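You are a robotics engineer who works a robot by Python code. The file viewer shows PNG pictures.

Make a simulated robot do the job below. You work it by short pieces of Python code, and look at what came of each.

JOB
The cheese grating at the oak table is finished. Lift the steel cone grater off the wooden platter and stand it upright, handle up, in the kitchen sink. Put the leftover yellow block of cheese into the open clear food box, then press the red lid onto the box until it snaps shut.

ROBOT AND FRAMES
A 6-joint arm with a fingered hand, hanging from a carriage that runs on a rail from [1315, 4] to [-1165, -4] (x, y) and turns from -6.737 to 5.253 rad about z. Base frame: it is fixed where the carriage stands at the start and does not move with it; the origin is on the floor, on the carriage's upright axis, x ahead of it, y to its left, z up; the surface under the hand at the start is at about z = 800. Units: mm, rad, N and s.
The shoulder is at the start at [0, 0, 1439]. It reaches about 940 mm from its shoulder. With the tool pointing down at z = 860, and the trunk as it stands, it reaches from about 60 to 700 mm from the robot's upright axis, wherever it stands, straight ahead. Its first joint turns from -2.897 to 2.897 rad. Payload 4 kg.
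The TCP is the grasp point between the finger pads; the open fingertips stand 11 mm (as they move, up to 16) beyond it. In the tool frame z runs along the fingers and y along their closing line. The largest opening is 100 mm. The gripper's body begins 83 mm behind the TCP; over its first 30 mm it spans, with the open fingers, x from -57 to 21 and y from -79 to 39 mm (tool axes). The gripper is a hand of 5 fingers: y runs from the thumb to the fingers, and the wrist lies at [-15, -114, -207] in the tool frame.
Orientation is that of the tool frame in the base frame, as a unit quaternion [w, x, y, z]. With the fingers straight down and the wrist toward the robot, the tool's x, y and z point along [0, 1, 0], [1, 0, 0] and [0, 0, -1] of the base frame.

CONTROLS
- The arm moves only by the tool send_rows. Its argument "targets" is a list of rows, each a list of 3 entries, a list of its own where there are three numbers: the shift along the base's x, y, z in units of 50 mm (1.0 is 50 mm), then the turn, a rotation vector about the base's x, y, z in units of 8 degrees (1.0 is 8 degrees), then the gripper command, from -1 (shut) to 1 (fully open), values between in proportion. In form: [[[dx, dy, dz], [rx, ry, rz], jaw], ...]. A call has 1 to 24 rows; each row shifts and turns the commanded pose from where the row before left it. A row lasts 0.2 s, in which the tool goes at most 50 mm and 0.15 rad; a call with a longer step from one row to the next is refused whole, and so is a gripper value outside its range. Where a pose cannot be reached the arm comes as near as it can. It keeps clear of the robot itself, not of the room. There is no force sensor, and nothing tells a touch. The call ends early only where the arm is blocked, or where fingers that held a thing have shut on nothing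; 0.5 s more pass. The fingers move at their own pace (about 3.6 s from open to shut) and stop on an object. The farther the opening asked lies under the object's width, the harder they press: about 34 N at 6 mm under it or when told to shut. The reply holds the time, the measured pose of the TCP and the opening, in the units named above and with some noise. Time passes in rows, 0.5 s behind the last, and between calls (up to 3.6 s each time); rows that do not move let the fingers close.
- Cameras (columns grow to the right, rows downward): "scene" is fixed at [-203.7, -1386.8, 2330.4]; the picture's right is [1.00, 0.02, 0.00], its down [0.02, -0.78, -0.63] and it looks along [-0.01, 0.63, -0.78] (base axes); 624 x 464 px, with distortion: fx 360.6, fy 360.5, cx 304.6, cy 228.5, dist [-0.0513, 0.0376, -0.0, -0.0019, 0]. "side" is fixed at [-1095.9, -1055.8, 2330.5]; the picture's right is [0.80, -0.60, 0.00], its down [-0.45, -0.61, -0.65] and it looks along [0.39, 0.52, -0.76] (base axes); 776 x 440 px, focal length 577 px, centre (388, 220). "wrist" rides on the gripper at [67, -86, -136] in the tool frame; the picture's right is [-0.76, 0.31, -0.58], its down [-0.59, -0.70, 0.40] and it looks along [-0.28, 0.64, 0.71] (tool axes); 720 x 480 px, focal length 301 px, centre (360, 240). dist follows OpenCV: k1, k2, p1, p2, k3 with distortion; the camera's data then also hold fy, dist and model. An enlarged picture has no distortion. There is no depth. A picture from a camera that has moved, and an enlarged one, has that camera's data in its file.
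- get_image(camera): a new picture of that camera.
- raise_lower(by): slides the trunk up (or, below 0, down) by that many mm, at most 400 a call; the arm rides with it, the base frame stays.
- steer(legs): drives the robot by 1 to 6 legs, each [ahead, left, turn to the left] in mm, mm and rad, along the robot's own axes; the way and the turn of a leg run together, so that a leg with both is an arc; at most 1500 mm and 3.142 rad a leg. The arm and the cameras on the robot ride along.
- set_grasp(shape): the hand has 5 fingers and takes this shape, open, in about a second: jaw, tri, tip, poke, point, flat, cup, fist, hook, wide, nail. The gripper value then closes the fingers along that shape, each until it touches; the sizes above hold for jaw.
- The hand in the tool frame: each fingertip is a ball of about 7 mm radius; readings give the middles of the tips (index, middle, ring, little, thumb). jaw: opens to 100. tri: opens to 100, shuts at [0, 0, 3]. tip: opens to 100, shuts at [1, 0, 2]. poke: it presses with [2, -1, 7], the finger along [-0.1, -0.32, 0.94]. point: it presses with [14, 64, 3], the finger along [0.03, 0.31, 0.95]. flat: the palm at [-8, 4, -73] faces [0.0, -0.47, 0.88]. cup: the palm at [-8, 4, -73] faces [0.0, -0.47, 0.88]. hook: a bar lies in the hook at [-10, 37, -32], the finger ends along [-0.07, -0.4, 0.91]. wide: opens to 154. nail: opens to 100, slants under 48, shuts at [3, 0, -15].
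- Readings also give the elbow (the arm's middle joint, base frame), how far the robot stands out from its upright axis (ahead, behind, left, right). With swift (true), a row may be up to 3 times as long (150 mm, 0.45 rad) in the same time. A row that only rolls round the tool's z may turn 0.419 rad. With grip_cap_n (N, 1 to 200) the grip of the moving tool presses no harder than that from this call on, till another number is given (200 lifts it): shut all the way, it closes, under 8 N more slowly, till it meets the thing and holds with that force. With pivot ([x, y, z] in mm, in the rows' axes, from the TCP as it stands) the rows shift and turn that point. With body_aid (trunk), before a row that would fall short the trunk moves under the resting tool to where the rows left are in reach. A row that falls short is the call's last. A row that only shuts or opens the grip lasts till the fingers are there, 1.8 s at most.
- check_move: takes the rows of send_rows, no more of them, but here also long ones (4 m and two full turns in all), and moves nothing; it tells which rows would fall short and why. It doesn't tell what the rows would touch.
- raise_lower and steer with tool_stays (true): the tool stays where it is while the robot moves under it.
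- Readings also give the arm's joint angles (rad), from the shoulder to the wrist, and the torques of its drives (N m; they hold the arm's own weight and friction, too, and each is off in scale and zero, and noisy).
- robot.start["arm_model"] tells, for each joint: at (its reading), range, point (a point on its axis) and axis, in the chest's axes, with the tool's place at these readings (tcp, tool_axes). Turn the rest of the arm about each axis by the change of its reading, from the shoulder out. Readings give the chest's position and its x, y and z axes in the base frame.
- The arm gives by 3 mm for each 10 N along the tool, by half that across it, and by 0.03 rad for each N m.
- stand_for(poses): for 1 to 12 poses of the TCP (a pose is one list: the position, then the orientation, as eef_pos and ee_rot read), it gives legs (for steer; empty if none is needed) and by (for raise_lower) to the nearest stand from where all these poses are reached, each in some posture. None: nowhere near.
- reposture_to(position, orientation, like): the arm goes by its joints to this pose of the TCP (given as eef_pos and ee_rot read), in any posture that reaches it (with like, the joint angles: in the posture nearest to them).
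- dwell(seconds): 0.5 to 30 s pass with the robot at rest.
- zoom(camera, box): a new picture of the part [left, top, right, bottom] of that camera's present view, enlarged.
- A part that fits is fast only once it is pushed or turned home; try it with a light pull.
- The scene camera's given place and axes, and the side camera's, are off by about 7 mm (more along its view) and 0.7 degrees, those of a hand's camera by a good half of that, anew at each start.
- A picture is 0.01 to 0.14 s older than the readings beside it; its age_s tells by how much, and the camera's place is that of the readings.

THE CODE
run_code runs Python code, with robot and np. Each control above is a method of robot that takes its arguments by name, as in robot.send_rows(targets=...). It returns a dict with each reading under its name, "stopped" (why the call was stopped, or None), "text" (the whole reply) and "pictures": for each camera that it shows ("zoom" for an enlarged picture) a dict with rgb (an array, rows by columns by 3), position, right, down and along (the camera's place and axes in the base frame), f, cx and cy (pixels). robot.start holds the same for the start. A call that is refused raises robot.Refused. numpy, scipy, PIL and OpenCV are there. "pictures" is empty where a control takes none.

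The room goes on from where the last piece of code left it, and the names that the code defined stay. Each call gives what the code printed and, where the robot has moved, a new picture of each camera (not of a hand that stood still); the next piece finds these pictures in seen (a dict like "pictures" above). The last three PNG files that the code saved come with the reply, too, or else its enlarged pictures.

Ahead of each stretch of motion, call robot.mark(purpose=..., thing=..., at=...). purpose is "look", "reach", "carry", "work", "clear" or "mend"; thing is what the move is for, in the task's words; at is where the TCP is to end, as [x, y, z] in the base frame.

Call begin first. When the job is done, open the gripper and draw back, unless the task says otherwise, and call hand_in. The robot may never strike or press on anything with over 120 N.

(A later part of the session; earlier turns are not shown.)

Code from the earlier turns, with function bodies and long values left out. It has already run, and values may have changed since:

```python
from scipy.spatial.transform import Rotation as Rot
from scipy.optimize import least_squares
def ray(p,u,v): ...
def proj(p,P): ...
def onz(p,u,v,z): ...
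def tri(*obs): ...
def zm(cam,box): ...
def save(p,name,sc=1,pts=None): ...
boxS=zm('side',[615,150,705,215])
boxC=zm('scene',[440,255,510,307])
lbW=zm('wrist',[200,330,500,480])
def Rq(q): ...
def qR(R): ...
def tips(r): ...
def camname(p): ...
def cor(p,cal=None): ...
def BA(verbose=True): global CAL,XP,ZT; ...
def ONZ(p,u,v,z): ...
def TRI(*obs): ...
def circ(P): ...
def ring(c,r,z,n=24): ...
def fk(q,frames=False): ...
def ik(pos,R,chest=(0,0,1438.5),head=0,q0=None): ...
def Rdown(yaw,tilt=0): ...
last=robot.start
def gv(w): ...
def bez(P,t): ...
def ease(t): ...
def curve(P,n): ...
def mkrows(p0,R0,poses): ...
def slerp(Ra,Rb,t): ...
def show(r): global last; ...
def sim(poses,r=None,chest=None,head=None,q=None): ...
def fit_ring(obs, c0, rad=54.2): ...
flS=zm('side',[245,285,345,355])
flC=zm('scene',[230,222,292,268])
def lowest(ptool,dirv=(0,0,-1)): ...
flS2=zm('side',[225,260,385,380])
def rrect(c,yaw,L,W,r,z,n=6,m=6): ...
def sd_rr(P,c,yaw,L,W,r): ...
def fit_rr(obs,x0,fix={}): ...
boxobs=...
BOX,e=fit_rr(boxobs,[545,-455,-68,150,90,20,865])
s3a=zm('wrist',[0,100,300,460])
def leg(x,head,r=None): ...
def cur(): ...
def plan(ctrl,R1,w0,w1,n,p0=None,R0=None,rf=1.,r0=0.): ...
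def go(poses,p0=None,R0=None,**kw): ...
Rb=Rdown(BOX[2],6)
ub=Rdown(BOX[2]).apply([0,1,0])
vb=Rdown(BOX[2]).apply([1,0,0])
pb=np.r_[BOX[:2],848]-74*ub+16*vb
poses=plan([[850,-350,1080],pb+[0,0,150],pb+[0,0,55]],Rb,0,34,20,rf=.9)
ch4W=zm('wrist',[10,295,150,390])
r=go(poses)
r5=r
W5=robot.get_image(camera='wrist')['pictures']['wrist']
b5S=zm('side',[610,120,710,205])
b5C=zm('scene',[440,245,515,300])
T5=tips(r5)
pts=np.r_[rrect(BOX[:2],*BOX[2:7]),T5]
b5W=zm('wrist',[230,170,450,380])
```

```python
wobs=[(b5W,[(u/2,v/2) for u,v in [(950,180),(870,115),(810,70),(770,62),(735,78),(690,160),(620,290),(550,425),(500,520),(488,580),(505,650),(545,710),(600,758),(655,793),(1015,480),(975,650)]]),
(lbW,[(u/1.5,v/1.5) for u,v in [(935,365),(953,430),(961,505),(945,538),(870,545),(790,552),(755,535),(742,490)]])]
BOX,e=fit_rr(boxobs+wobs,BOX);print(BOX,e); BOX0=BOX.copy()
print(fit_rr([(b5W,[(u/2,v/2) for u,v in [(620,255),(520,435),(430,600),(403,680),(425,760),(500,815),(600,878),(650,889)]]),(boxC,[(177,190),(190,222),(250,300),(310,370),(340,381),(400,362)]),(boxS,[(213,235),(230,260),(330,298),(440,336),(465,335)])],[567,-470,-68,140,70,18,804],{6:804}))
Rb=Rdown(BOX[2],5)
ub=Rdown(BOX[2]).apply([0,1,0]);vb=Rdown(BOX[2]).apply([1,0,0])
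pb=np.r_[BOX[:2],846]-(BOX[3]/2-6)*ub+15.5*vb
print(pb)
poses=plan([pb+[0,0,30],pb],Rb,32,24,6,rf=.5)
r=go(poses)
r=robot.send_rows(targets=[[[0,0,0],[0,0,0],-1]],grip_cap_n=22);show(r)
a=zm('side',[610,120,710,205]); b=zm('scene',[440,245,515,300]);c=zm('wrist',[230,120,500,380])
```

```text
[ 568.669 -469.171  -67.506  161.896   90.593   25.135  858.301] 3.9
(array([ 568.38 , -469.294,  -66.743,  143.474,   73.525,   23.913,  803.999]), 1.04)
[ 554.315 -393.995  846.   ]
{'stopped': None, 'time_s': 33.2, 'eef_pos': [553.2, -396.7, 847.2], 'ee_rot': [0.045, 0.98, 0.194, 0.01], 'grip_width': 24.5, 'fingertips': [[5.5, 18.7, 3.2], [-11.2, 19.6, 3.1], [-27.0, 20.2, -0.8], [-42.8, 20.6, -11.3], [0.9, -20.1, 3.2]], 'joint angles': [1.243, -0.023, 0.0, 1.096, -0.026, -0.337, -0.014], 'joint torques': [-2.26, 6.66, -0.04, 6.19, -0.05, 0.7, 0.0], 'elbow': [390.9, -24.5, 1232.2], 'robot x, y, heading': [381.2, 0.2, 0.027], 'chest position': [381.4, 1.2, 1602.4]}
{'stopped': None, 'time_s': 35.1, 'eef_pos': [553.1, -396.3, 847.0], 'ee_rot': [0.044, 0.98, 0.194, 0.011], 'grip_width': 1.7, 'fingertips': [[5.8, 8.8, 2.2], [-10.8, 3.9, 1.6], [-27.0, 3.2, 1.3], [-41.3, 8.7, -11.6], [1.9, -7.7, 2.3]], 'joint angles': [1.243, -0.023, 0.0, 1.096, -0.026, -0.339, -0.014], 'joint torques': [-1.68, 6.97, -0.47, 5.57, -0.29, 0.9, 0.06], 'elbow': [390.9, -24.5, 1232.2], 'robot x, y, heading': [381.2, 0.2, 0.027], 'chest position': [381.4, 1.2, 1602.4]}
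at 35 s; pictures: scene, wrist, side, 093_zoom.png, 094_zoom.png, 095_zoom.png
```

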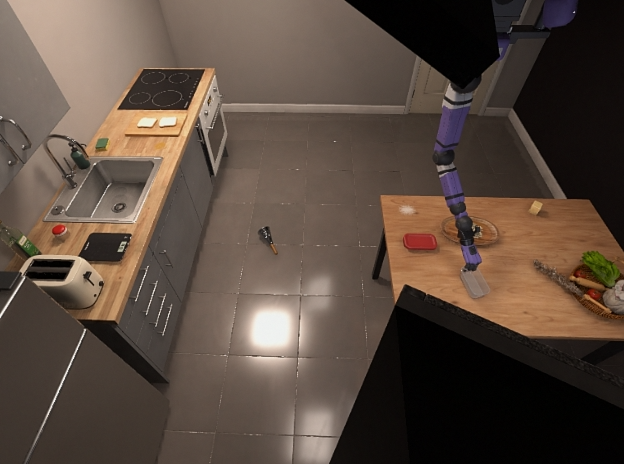

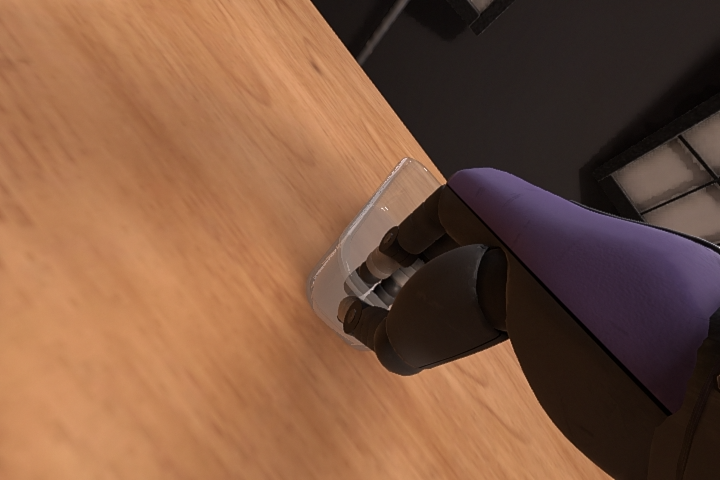

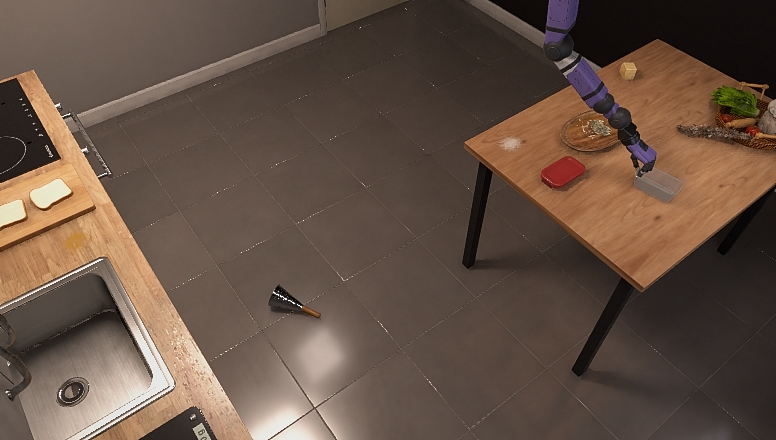

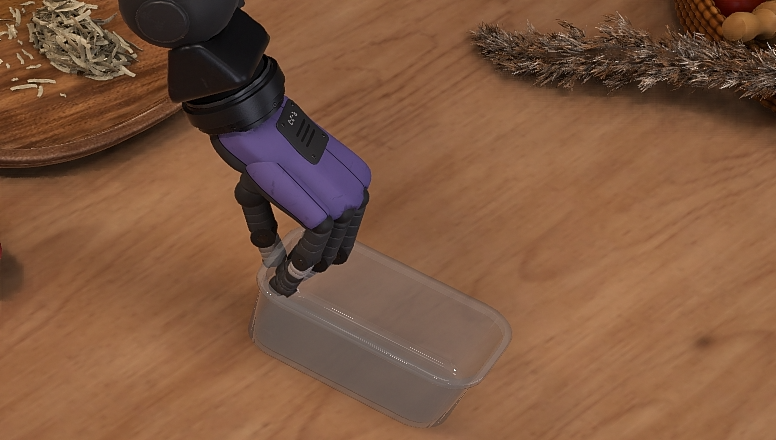

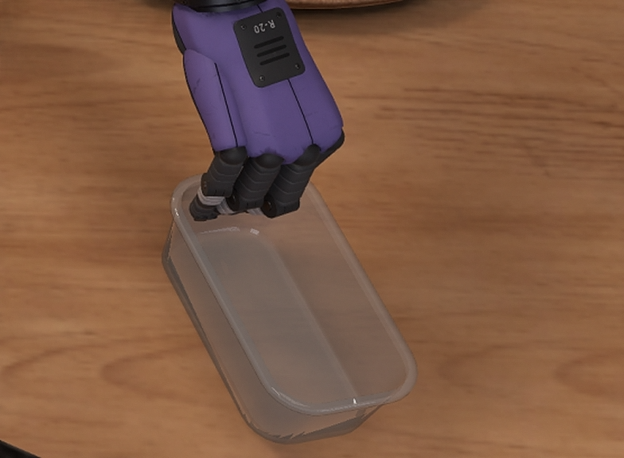

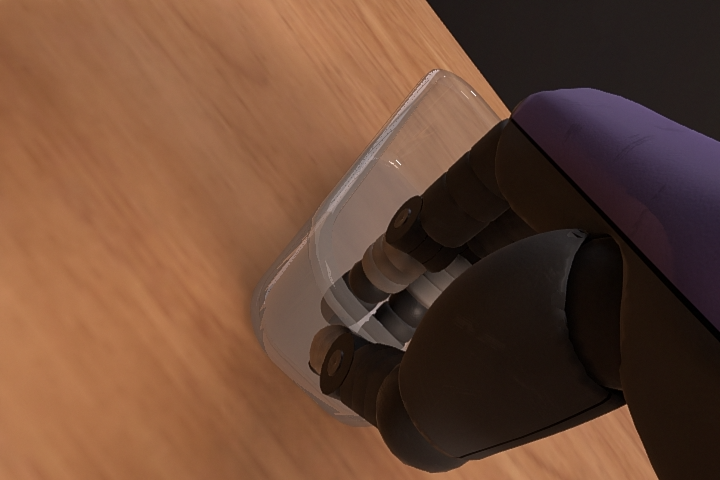

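```python
p0,R0=cur()
robot.mark(purpose='mend',thing='clear food box (to fetch the fallen grater)',at=(p0+[0,0,40]).tolist())
r=go(plan([p0+[0,0,40]],R0,0,0,5))
c1=zm('wrist',[230,120,500,380])
r=robot.dwell(seconds=4);show(r)
c2=zm('wrist',[230,120,500,380]);a=zm('side',[610,110,720,205])
```

```text
{'stopped': None, 'time_s': 36.6, 'eef_pos': [554.1, -395.4, 885.7], 'ee_rot': [0.044, 0.98, 0.194, 0.011], 'grip_width': 4.4, 'fingertips': [[5.5, 8.1, 1.8], [-12.6, 4.5, 2.9], [-26.7, 2.9, 0.1], [-42.1, 11.8, -11.9], [2.1, -6.5, 2.6]], 'joint angles': [1.237, -0.086, 0.0, 1.302, -0.024, -0.482, -0.007], 'joint torques': [-2.11, 6.42, -0.55, 6.58, -0.17, 1.04, 0.0], 'elbow': [384.9, -5.1, 1230.6], 'robot x, y, heading': [381.2, 0.2, 0.027], 'chest position': [381.4, 1.3, 1602.4]}
{'stopped': None, 'time_s': 40.6, 'eef_pos': [554.2, -395.6, 885.7], 'ee_rot': [0.044, 0.98, 0.194, 0.011], 'grip_width': 1.3, 'fingertips': [[4.1, 6.3, 3.4], [-9.5, 3.3, 3.1], [-26.7, 2.9, 0.1], [-42.8, 12.9, -12.5], [0.4, -7.3, 1.2]], 'joint angles': [1.237, -0.086, 0.0, 1.3, -0.024, -0.48, -0.007], 'joint torques': [-1.78, 6.17, -0.21, 6.88, -0.2, 0.98, 0.01], 'elbow': [384.9, -5.1, 1230.6], 'robot x, y, heading': [381.2, 0.2, 0.027], 'chest position': [381.4, 1.2, 1602.4]}
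at 41 s; pictures: scene, wrist, side, 098_zoom.png, 100_zoom.png, 101_zoom.png
```

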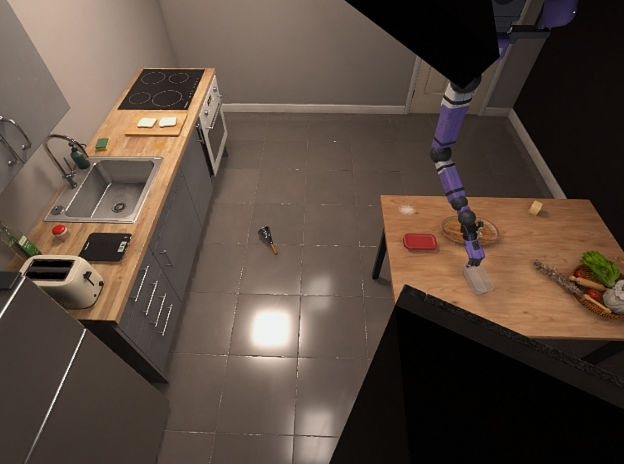

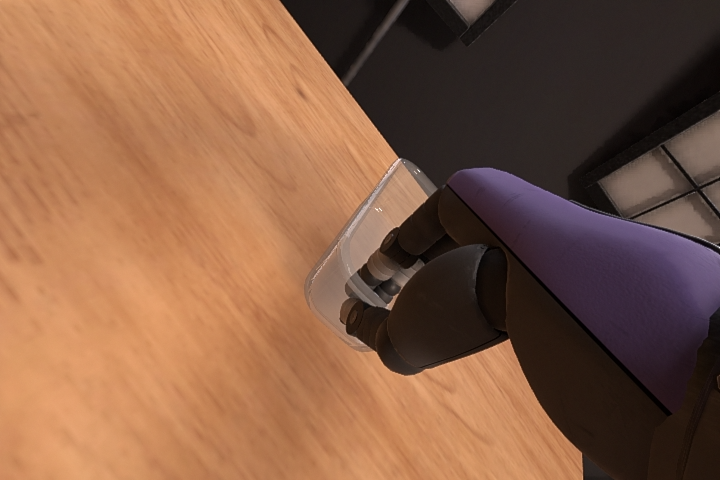

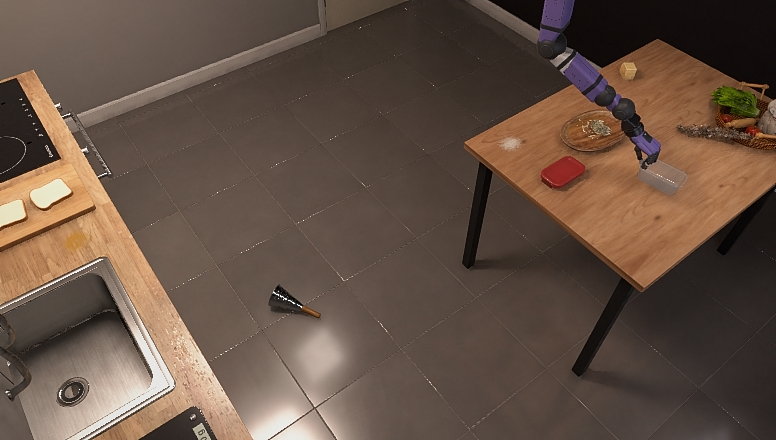

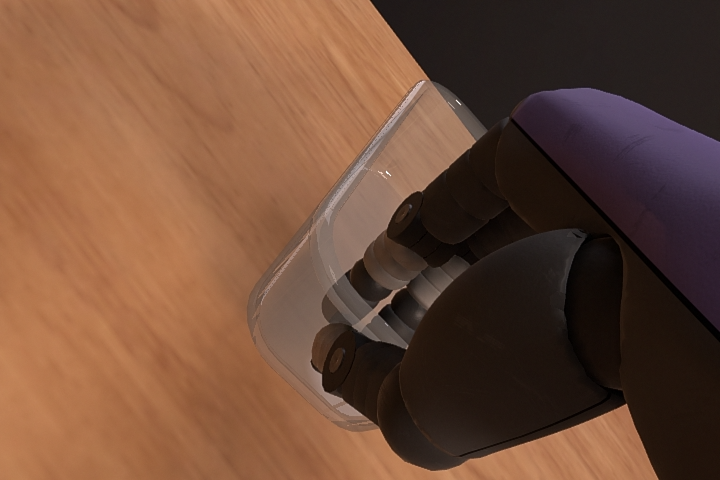

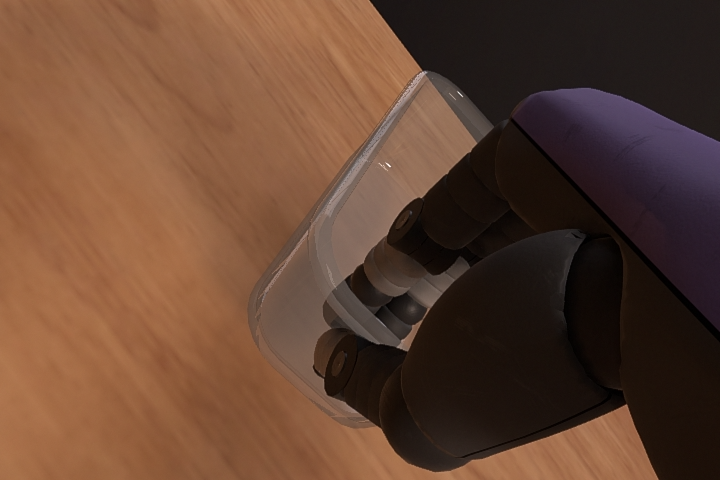

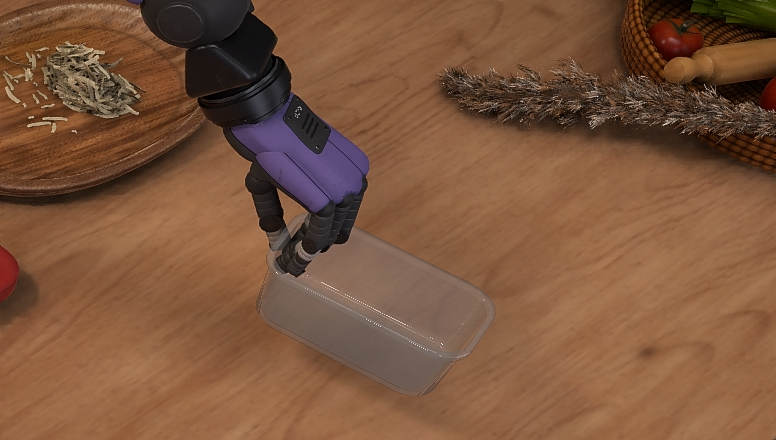

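```python
ims=[]
for k,dt in enumerate([.5,.5,.5,.5,1,2,4]):
    r=robot.dwell(seconds=dt);print(r['time_s'],r['grip_width'],r['fingertips'])
    if k in (0,3,6): ims.append(zm('wrist',[230,120,500,380]))
last=r
```

```text
41.1 1.3 [[4.1, 6.3, 3.4], [-9.5, 3.3, 3.1], [-26.7, 2.9, 0.1], [-42.8, 12.9, -12.5], [0.4, -7.3, 1.2]]
41.6 1.3 [[4.1, 6.3, 3.4], [-9.5, 3.3, 3.1], [-26.7, 2.9, 0.1], [-42.8, 12.9, -12.5], [0.4, -7.3, 1.2]]
42.1 1.3 [[5.7, 8.8, 2.1], [-9.7, 4.1, 2.7], [-27.5, 3.5, -0.1], [-41.7, 13.5, -12.1], [0.4, -7.3, 1.2]]
42.6 0.8 [[4.8, 7.5, 1.9], [-9.7, 4.1, 2.7], [-27.5, 3.5, -0.1], [-41.7, 13.5, -12.1], [0.4, -7.3, 1.2]]
43.6 2.7 [[4.7, 7.3, 1.7], [-9.7, 4.1, 2.7], [-27.5, 3.5, -0.1], [-41.7, 13.5, -12.1], [0.4, -7.3, 1.2]]
45.6 3.0 [[4.7, 7.3, 1.7], [-9.7, 4.1, 2.7], [-26.8, 2.0, 0.5], [-43.6, 12.8, -12.5], [0.4, -7.3, 1.2]]
49.6 1.6 [[4.7, 7.3, 1.7], [-9.7, 4.1, 2.7], [-27.8, 2.3, 0.6], [-43.4, 10.3, -12.5], [0.4, -7.3, 1.2]]
at 50 s; pictures: scene, wrist, side, 104_zoom.png, 108_zoom.png, 112_zoom.png
```

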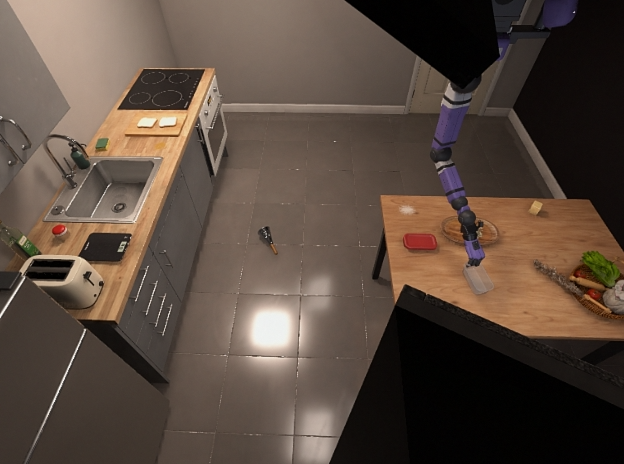

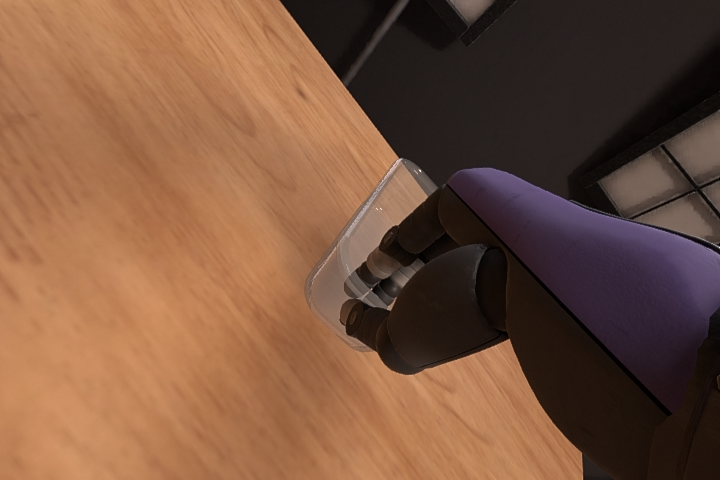

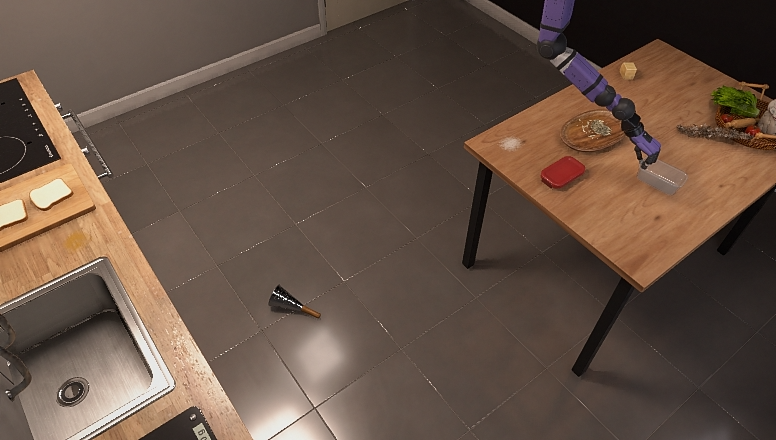

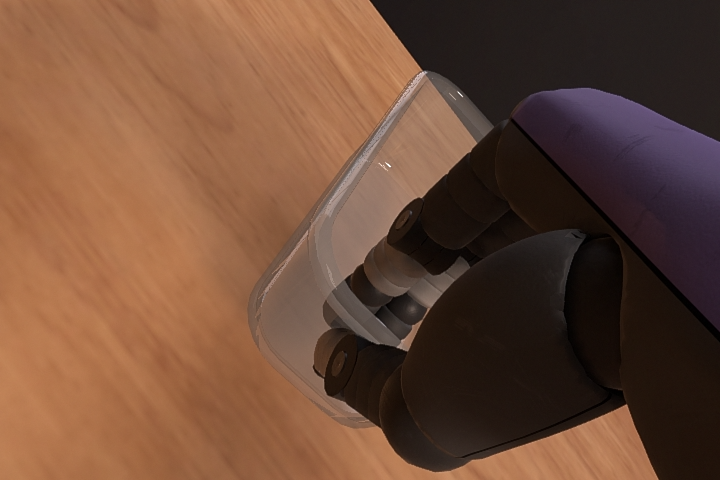

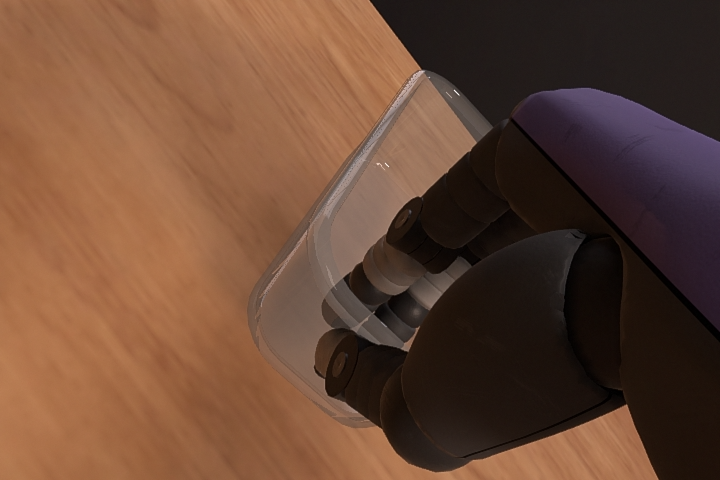

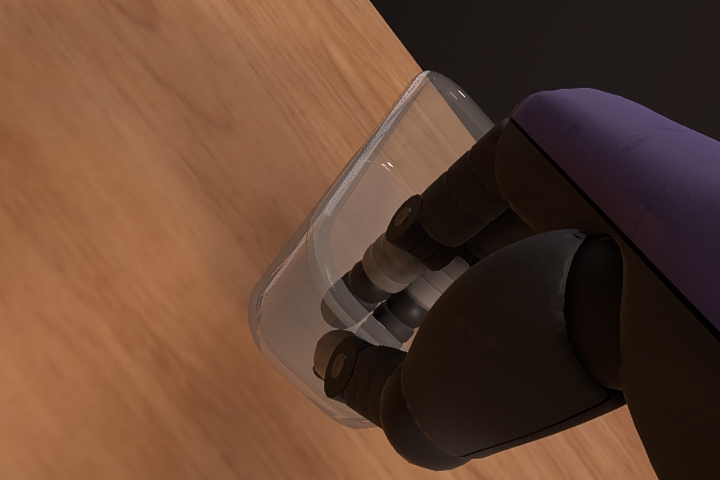

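```python
r6=last
b6S=zm('side',[620,140,710,205]);b6C=zm('scene',[445,250,515,302]);b6W=zm('wrist',[230,120,500,380])
```

```text
at 50 s; pictures: 114_zoom.png, 115_zoom.png, 116_zoom.png
```

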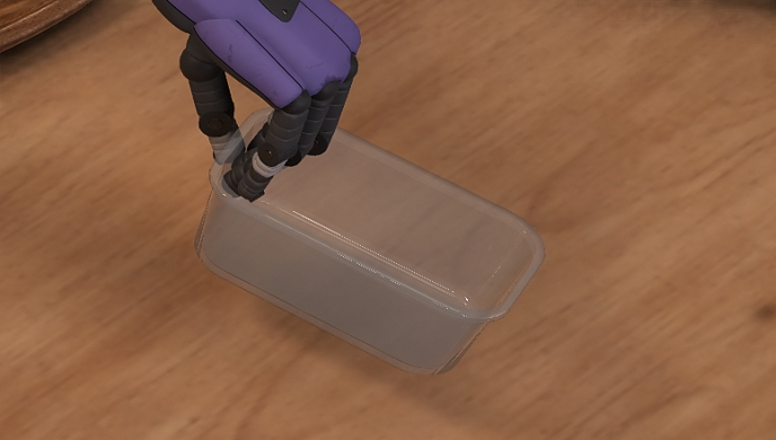

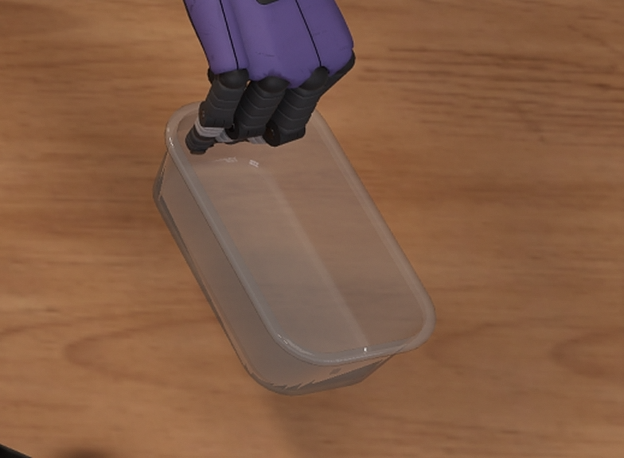

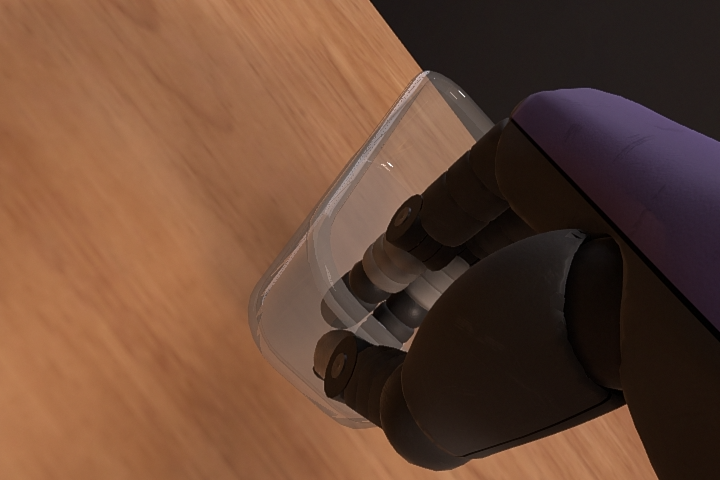

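```python
def fit_pose(groups,c0,R0):
    # groups: (pic, pixels, (L,W,r,z)) outlines in the object's frame
    G_=[(np.array([ray(cor(p),u,v)[0] for u,v in uv]),np.array([ray(cor(p),u,v)[1] for u,v in uv]),sh) for p,uv,sh in groups]
    def f(x):
        R=Rot.from_rotvec(x[3:])*R0;out=[]
        for O,D,(L,W,r_,z) in G_:
            o=R.inv().apply(O-x[:3]);d=R.inv().apply(D);P=o+d*((z-o[:,2])/d[:,2])[:,None]
            out+=list(sd_rr(P,np.zeros(2),0,L,W,r_)*np.abs(d[:,2]))
        return np.array(out)
    s=least_squares(f,np.r_[c0,0,0,0],x_scale=[1,1,1,.01,.01,.01]);return s.x[:3],Rot.from_rotvec(s.x[3:])*R0,round(float(np.abs(s.fun).max()),1)
RIM=(162,91,25,0);BOT=(143.5,73.5,24,-55)
c,R,e=fit_pose([(b6S,[(209,175),(220,200),(290,235),(400,287),(470,318),(500,317),(525,285),(545,252),(525,220),(450,181),(350,132),(262,110)],RIM),
(b6C,[(190,103),(166,128),(175,160),(220,245),(270,338),(305,361),(350,363),(410,349),(435,320),(420,280),(370,197),(325,122)],RIM),
(b6S,[(196,240),(215,274),(300,315),(400,366),(435,374)],BOT),(b6C,[(153,190),(165,222),(240,358),(290,394),(350,385)],BOT),
(b6W,[(249,305),(258,350),(300,392),(350,428),(270,268)],BOT),(b6W,[(308,240),(318,295),(345,325),(470,95)],RIM)],[560,-470,895],Rot.from_euler('z',-74,degrees=True))
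print(c,R.as_euler('ZYX',degrees=True),e)
p0,R0=cur(); BT_c=R0.inv().apply(c-p0);BT_R=R0.inv()*R
boxpts=np.concatenate([rrect([0,0],0,143+11*t,73+11*t,22,-56+54*t) for t in np.linspace(0,1,7)]+[rrect([0,0],0,162,91,25,0),rrect([0,0],0,137,67,20,-58),rrect([0,0],0,120,50,15,-58)])
BP=BT_R.apply(boxpts)+BT_c
wr=np.array([-15,-114,-207.]);d=np.linalg.norm(BP-wr,axis=1);k=d.argmax();print(BT_c,BP[k],d[k]+703)
farT=BT_R.apply([70,0,-57])+BT_c;print(farT,np.linalg.norm(farT-wr)+703)
# grater on the floor
def grater_frame(hx,hy,th):
    a=np.array([np.cos(th)*np.cos(.178),np.sin(th)*np.cos(.178),np.sin(.178)]);t=np.array([-np.sin(th),np.cos(th),0]);u=np.cross(a,t)
    return np.array([hx,hy,11.]),a,t,u
def grater_pts(h,a,t,u,n=16):
    an=np.linspace(0,2*np.pi,n,endpoint=False)
    return np.concatenate([h+a*s+r_*(np.outer(np.cos(an),t)+np.outer(np.sin(an),u)) for s,r_ in ((5,12),(89,16),(235,54))])
GF=grater_frame(-508,246,np.radians(123.5));gp=grater_pts(*GF)
save(cor(flS2),'a.png',1.5,gp);save(cor(flC),'b.png',1.5,gp)
```

```text
[ 560.836 -471.397  896.164] [-76.844   0.742   1.322] 2.0
[-22.71   73.263  -3.952] [-18.758 140.235  58.958] 1070.944476119886
[-32.805 136.314  59.858] 1069.3156949384452
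at 50 s; pictures: a.png, b.png
```

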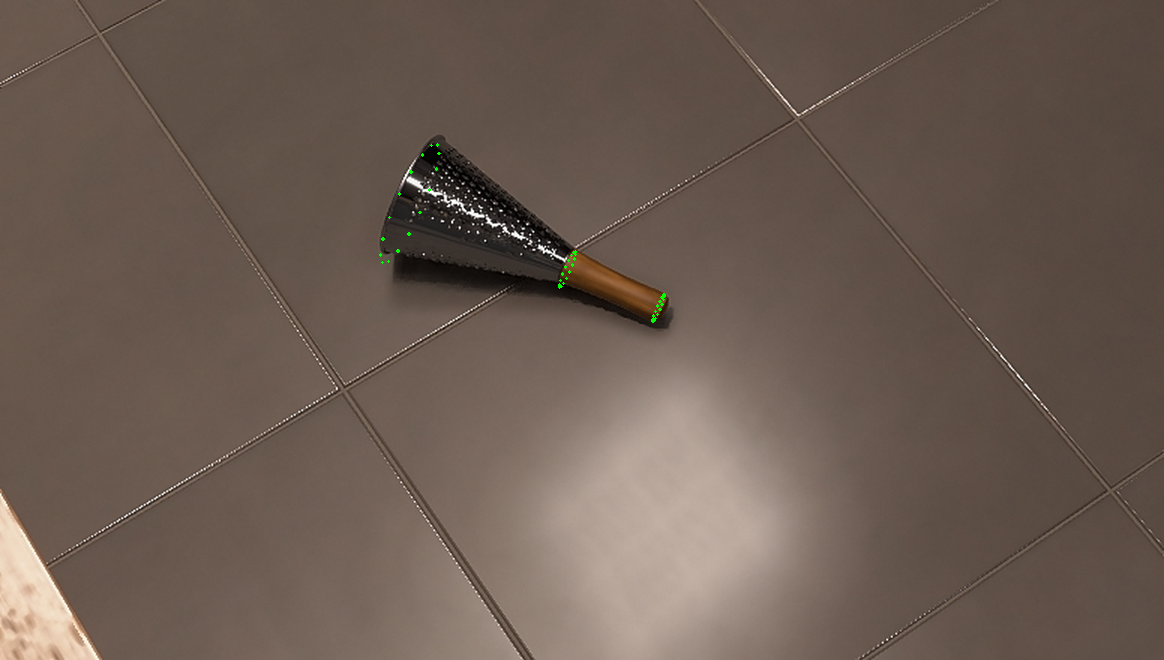

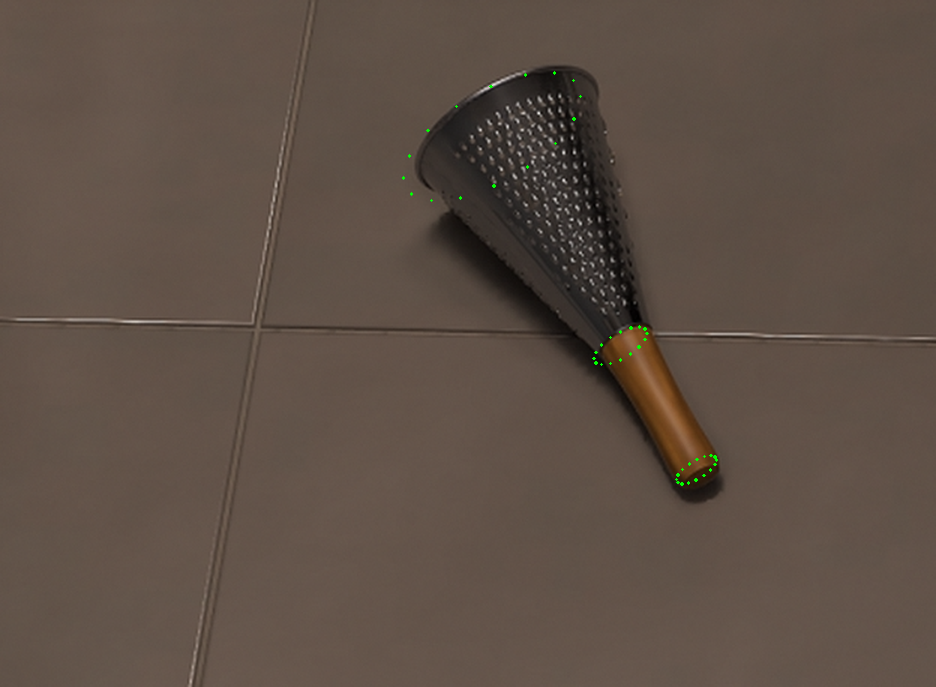

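```python
APEX=np.array([-476,193.])
def sweep_pose(thF,sh,rho=282,zmin=48,dmax=1064,apex=APEX):
    th=np.radians(thF);F=np.r_[apex+rho*np.array([np.cos(th),np.sin(th)]),0]
    F[2]=max(zmin,sh[2]-np.sqrt(dmax**2-np.sum((F[:2]-sh[:2])**2)))
    e=(F-sh)/np.linalg.norm(F-sh);t=np.array([-np.sin(th),np.cos(th),0])
    a=(farT-wr)/np.linalg.norm(farT-wr);b=BT_R.apply([0,1,0])
    R=Rot.align_vectors([e,t],[a,b],weights=[100,1])[0]
    return F-R.apply(farT),R,-1
sh=np.array([-560,-2,1047.])
ps=[sweep_pose(t,sh) for t in range(95,200,10)]
sim(ps,chest=sh,head=2.7,q=[1.2,0,0,1,0,-.4,0])
print([round((R.apply(BP)+p)[:,2].min()) for p,R,g in ps])
robot.mark(purpose='mend',thing='steel cone grater (roll it into reach with the box)',at=ps[0][0].round().tolist())
p0,R0=cur()
r=go(plan([p0+[0,0,55]],R0,0,0,5))
r=robot.steer(legs=[leg(-560,2.7)]);show(r)
c2=zm('wrist',[230,120,500,380])
```

```text
[-522.  357.  192.] [ 1.26  0.25  0.    0.46 -0.02 -0.36 -0.31] 0.0 [-543.  125.  697.] [-520.  310.  424.]
[-554.  347.  187.] [ 1.16  0.24  0.    0.46 -0.01 -0.36 -0.38] 0.0 [-556.  122.  695.] [-552.  304.  420.]
[-584.  332.  182.] [ 1.05  0.22  0.    0.46  0.   -0.36 -0.45] 0.0 [-569.  116.  693.] [-582.  294.  415.]
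[-611.  313.  176.] [ 0.95  0.2   0.    0.46  0.01 -0.36 -0.52] 0.0 [-580.  107.  691.] [-610.  278.  410.]
[-633.  288.  169.] [ 0.84  0.18  0.    0.46  0.02 -0.36 -0.6 ] 0.0 [-589.   97.  689.] [-635.  257.  404.]
[-652.  261.  162.] [ 0.73  0.15  0.    0.46  0.03 -0.36 -0.67] 0.0 [-596.   85.  686.] [-656.  233.  397.]
[-664.  230.  158.] [ 0.62  0.1   0.    0.52  0.04 -0.39 -0.73] 0.0 [-596.   63.  681.] [-672.  204.  393.]
[-672.  198.  161.] [ 0.5   0.    0.    0.67  0.05 -0.47 -0.8 ] 0.0 [-583.   30.  676.] [-682.  173.  396.]
[-673.  165.  164.] [ 0.38 -0.08  0.    0.78  0.06 -0.52 -0.86] 0.0 [-566.    4.  674.] [-687.  141.  400.]
[-670.  133.  168.] [ 0.25 -0.15  0.    0.87  0.07 -0.57 -0.92] 0.0 [-546.  -14.  674.] [-687.  109.  403.]
[-660.  101.  171.] [ 0.1  -0.22  0.    0.94  0.07 -0.6  -0.95] 0.0 [-523.  -24.  676.] [-681.   77.  406.]
[95, 88, 80, 71, 61, 51, 43, 43, 43, 44, 44]
{'stopped': None, 'time_s': 51.1, 'eef_pos': [553.3, -395.6, 940.7], 'ee_rot': [0.044, 0.98, 0.194, 0.011], 'grip_width': 1.6, 'fingertips': [[4.7, 7.3, 1.7], [-9.7, 4.1, 2.7], [-27.8, 2.3, 0.6], [-43.4, 10.3, -12.5], [0.4, -7.3, 1.2]], 'joint angles': [1.243, -0.141, 0.0, 1.536, -0.031, -0.66, -0.002], 'joint torques': [-1.69, 5.02, -0.34, 6.94, -0.24, 1.02, -0.03], 'elbow': [375.2, 13.5, 1229.9], 'robot x, y, heading': [381.2, 0.2, 0.027], 'chest position': [381.4, 1.2, 1602.4]}
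{'stopped': None, 'time_s': 57.6, 'eef_pos': [-539.7, 429.7, 940.4], 'ee_rot': [0.002, 0.063, 0.997, 0.045], 'grip_width': 1.5, 'fingertips': [[7.2, 8.9, 1.7], [-12.3, 3.3, 1.8], [-27.1, 4.0, 0.5], [-42.5, 11.7, -11.3], [0.4, -7.3, 1.2]], 'joint angles': [1.244, -0.143, 0.0, 1.538, -0.031, -0.66, -0.003], 'joint torques': [-2.01, 5.46, -0.2, 7.24, -0.28, 1.01, 0.04], 'elbow': [-586.6, -17.7, 1229.2], 'robot x, y, heading': [-586.6, -1.7, 2.653], 'chest position': [-585.1, -0.1, 1603.9]}
at 58 s; pictures: scene, wrist, side, 119_zoom.png
```

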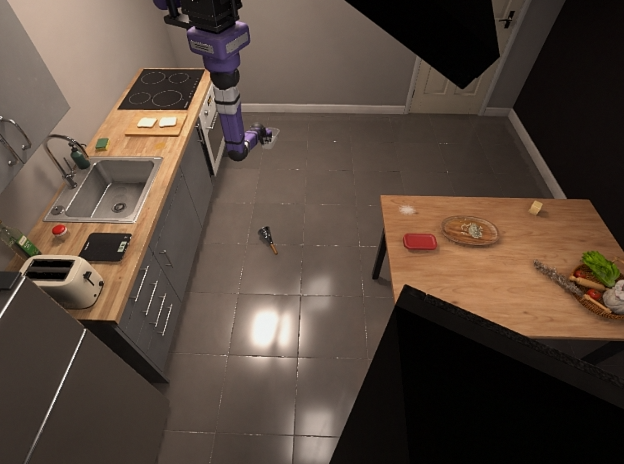

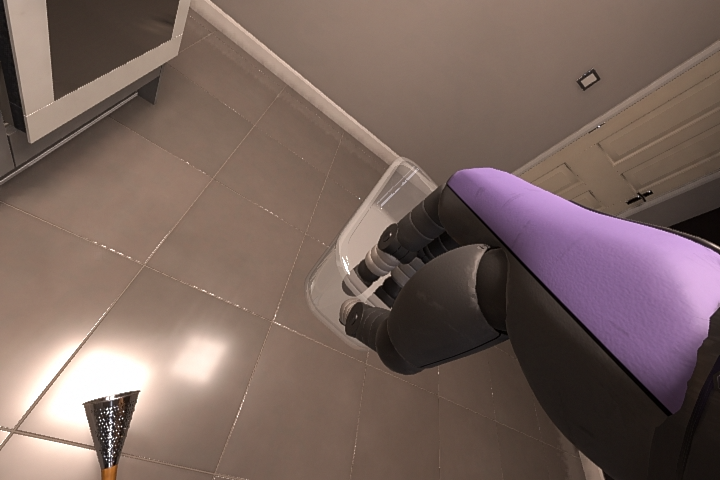

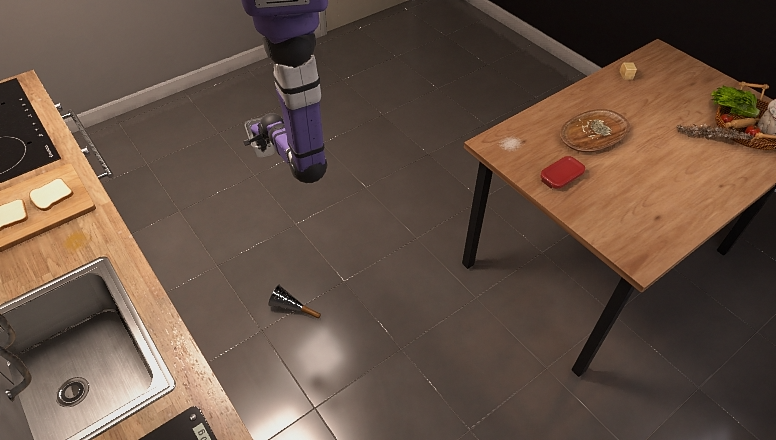

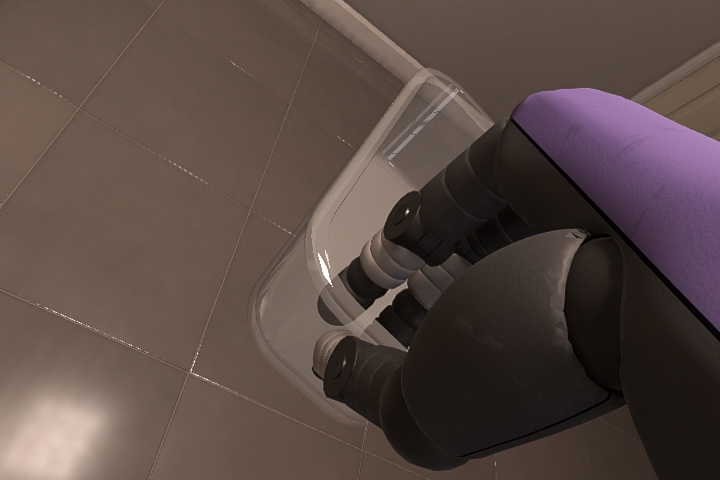

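```python
r=robot.raise_lower(by=-400);show(r)
r=robot.raise_lower(by=r['trunk travel left (down, up)'][0]);show(r);print(r['trunk travel left (down, up)'])
sh=np.array(r['chest position'])
p1,R1,_=sweep_pose(96,sh)
poses=plan([p1+[0,0,80],p1],R1,0,0,12)
sim(poses[-2:])
r=go(poses)
a=zm('side',[200,200,400,380]); b=zm('scene',[215,185,345,282])
```

```text
{'stopped': None, 'time_s': 63.1, 'eef_pos': [-540.0, 428.9, 541.9], 'ee_rot': [0.002, 0.063, 0.997, 0.045], 'grip_width': 2.4, 'fingertips': [[6.2, 8.2, 1.6], [-10.3, 4.4, 3.4], [-28.0, 3.7, -0.2], [-41.4, 11.3, -12.0], [0.4, -7.3, 1.2]], 'joint angles': [1.243, -0.141, 0.0, 1.538, -0.031, -0.66, -0.002], 'joint torques': [-2.19, 4.96, -0.22, 7.07, -0.05, 0.99, 0.04], 'elbow': [-586.6, -16.0, 833.4], 'robot x, y, heading': [-586.6, -1.6, 2.653], 'chest position': [-585.2, -0.8, 1203.6]}
{'stopped': None, 'time_s': 65.6, 'eef_pos': [-539.3, 429.8, 383.9], 'ee_rot': [0.002, 0.063, 0.997, 0.045], 'grip_width': 2.4, 'fingertips': [[6.2, 8.2, 1.6], [-11.3, 4.8, 1.8], [-27.0, 2.1, -0.8], [-42.3, 10.0, -11.7], [0.4, -7.3, 1.2]], 'joint angles': [1.243, -0.141, 0.0, 1.536, -0.031, -0.66, -0.002], 'joint torques': [-2.21, 5.69, 0.07, 6.85, -0.15, 1.07, -0.01], 'elbow': [-588.5, -16.4, 675.6], 'robot x, y, heading': [-586.6, -1.6, 2.653], 'chest position': [-586.2, -1.1, 1047.9]}
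[0.0, 600.0]
[-529.  356.  202.] [ 1.26  0.18  0.    0.62 -0.02 -0.43 -0.36] 0.0 [-568.  101.  690.] [-532.  306.  434.]
[-529.  356.  194.] [ 1.26  0.25  0.    0.46 -0.01 -0.36 -0.37] 0.0 [-564.  126.  698.] [-533.  310.  426.]
{'stopped': None, 'time_s': 68.5, 'eef_pos': [-530.5, 355.3, 194.2], 'ee_rot': [0.069, -0.08, 0.983, -0.152], 'grip_width': 2.6, 'fingertips': [[6.2, 8.2, 1.6], [-12.1, 4.1, 2.4], [-27.2, 3.3, 0.1], [-42.9, 11.2, -12.5], [0.4, -7.3, 1.2]], 'joint angles': [1.26, 0.248, 0.0, 0.478, -0.016, -0.377, -0.365], 'joint torques': [-2.58, 9.76, -0.28, 3.44, -0.09, 0.39, -0.01], 'elbow': [-564.9, 122.4, 696.5], 'robot x, y, heading': [-586.6, -1.7, 2.653], 'chest position': [-586.4, -1.4, 1047.8]}
at 69 s; pictures: scene, wrist, side, 124_zoom.png, 125_zoom.png
```

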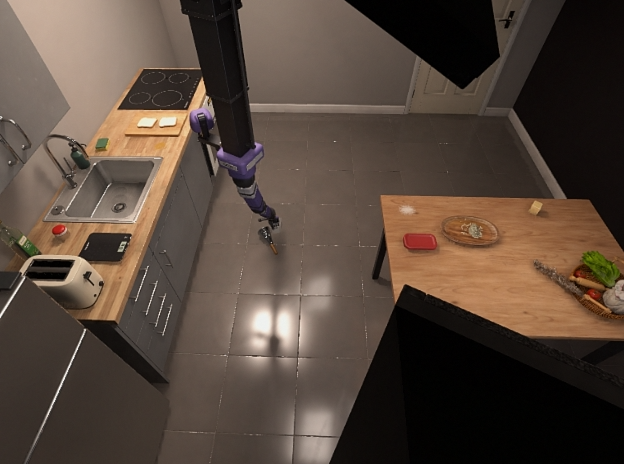

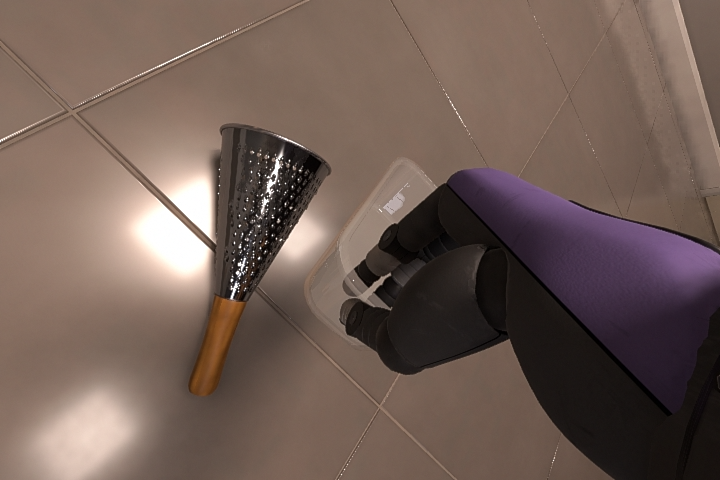

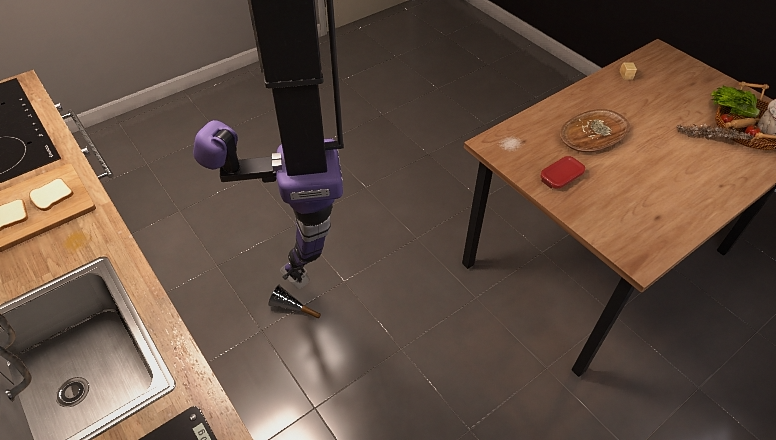

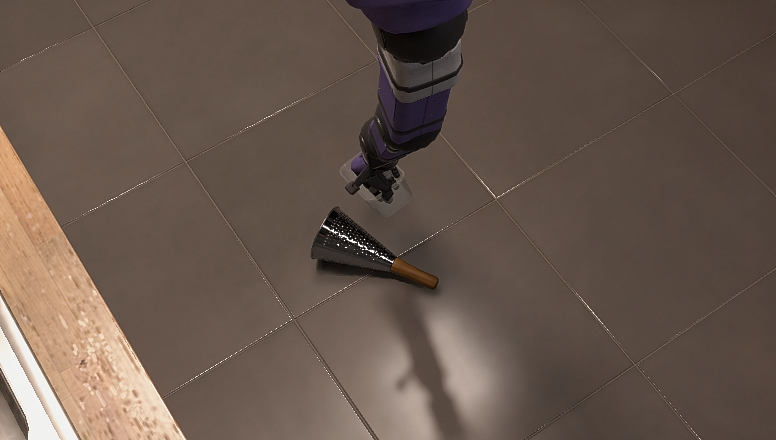

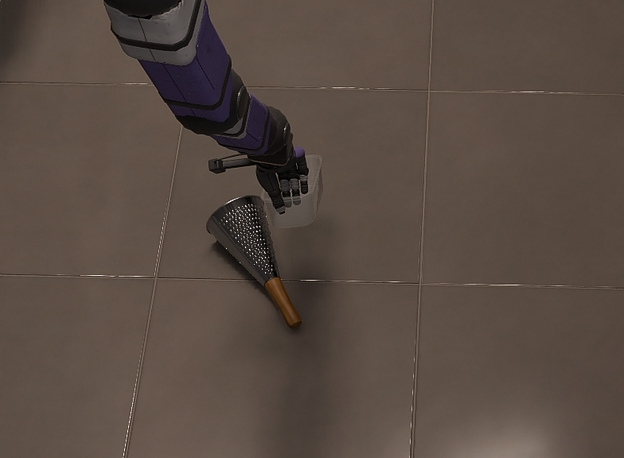

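```python
W7=seen['wrist']
def fit_floor(obs,x0):
    # obs: (pic, kind, u, v); kind: 'end','collar','rim'
    def f(x):
        h,a,t,u=grater_frame(*x[:3]);h=h+[0,0,x[3]];out=[x[3]/3]
        for p,k,uu,vv in obs:
            o,d=ray(cor(p),uu,vv);w=1 if camname(p)=='wrist' else .3
            if k=='rim':
                an=np.linspace(0,2*np.pi,720);P=h+a*234.5+54.5*(np.outer(np.cos(an),t)+np.outer(np.sin(an),u))-o
                out.append(w*np.linalg.norm(np.cross(P,d),axis=1).min())
            else: out+=list(w*np.cross(h+a*{'end':4,'collar':89}[k]-o,d))
        return np.array(out)
    s=least_squares(f,np.r_[x0,0],x_scale=[1,1,.005,1],diff_step=1e-3);return s.x,np.abs(s.fun).max().round(1)
x,e=fit_floor([(W7,'end',201,388),(W7,'collar',231,300),(W7,'rim',220,129),(W7,'rim',240,124),(W7,'rim',285,138),(W7,'rim',320,157),(W7,'rim',331,171),(flS,'end',541,196),(flC,'end',467,316),(flS,'collar',436,147),(flC,'collar',417,228)],[-508,246,2.12])
print(x,np.degrees(x[2]),e)
GF=grater_frame(*x[:3]);p0,R0=cur()
save(cor(W7),'a.png',2,np.r_[grater_pts(*GF),R0.apply(BP[-114:-38])+p0])
def cone_sd(P,GF):
    h,a,t,u=GF;s=(P-h)@a;rr=np.linalg.norm(P-h-np.outer(s,a),axis=1)
    sc=np.clip(s,0,235);return np.where(s>235,np.hypot(s-235,np.maximum(rr-54,0)),rr-np.interp(sc,[0,60,89,235],[12,11,16,53]))
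APEX=GF[0][:2]-60*GF[1][:2]
for t in range(96,116,2):
    p,R,_=sweep_pose(t,sh,dmax=1066,apex=APEX);P=R.apply(BP)+p;d=cone_sd(P,GF);print(t,d.min().round(1),P[d.argmin()].round())
```

```text
[-507.945  248.972    2.107    1.619] 120.69973855654929 1.5
96 46.3 [-544.  459.  102.]
98 37.2 [-553.  457.  100.]
100 28.4 [-561.  460.   97.]
102 19.4 [-571.  457.   95.]
104 10.7 [-580.  454.   93.]
106 2.6 [-589.  451.   91.]
108 -4.9 [-595.  453.   88.]
110 -12.1 [-604.  449.   86.]
112 -17.8 [-613.  444.   84.]
114 -22.8 [-618.  445.   81.]
at 69 s; pictures: a.png
```

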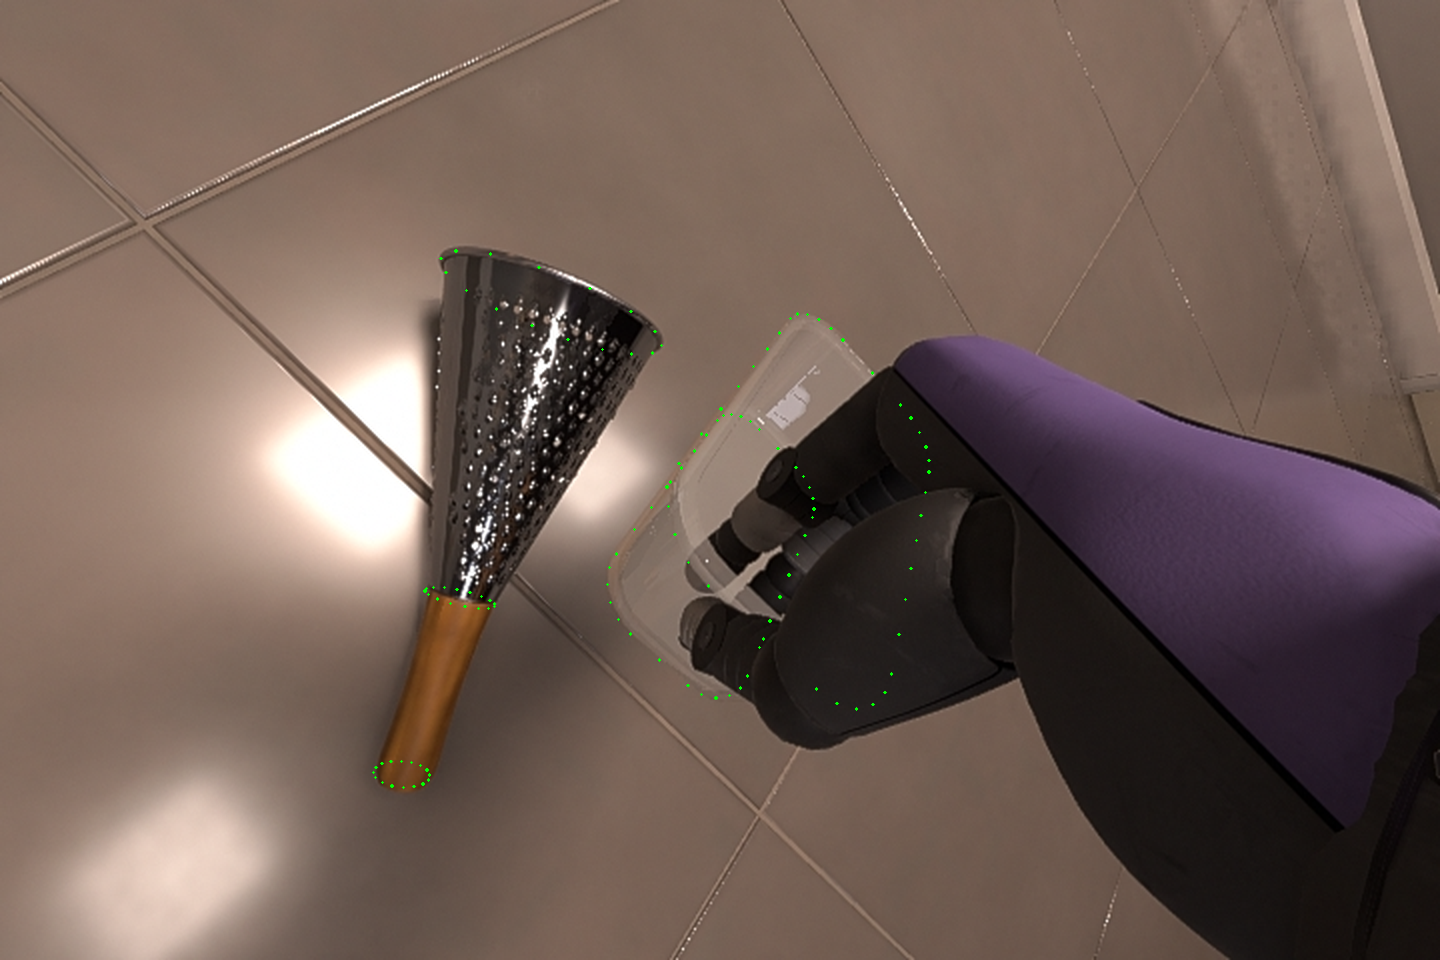

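```python
ps=[sweep_pose(t,sh,dmax=1066,apex=APEX) for t in (98,101,104,107,110,113,116,118)]
r=go(ps)
a=zm('wrist',[230,120,500,380])
```

```text
{'stopped': None, 'time_s': 70.7, 'eef_pos': [-593.9, 331.6, 178.5], 'ee_rot': [0.131, -0.253, 0.947, -0.149], 'grip_width': 3.0, 'fingertips': [[4.6, 8.2, 2.1], [-8.3, 3.7, 2.0], [-26.6, 0.0, -1.1], [-42.9, 11.2, -12.5], [0.4, -7.3, 1.2]], 'joint angles': [1.031, 0.234, 0.0, 0.415, 0.01, -0.319, -0.531], 'joint torques': [-2.75, 7.49, -0.83, 2.25, -0.41, -0.01, -0.03], 'elbow': [-591.5, 120.7, 695.5], 'robot x, y, heading': [-586.6, -1.6, 2.653], 'chest position': [-585.8, -1.0, 1047.8]}
at 71 s; pictures: scene, wrist, side, 128_zoom.png
```

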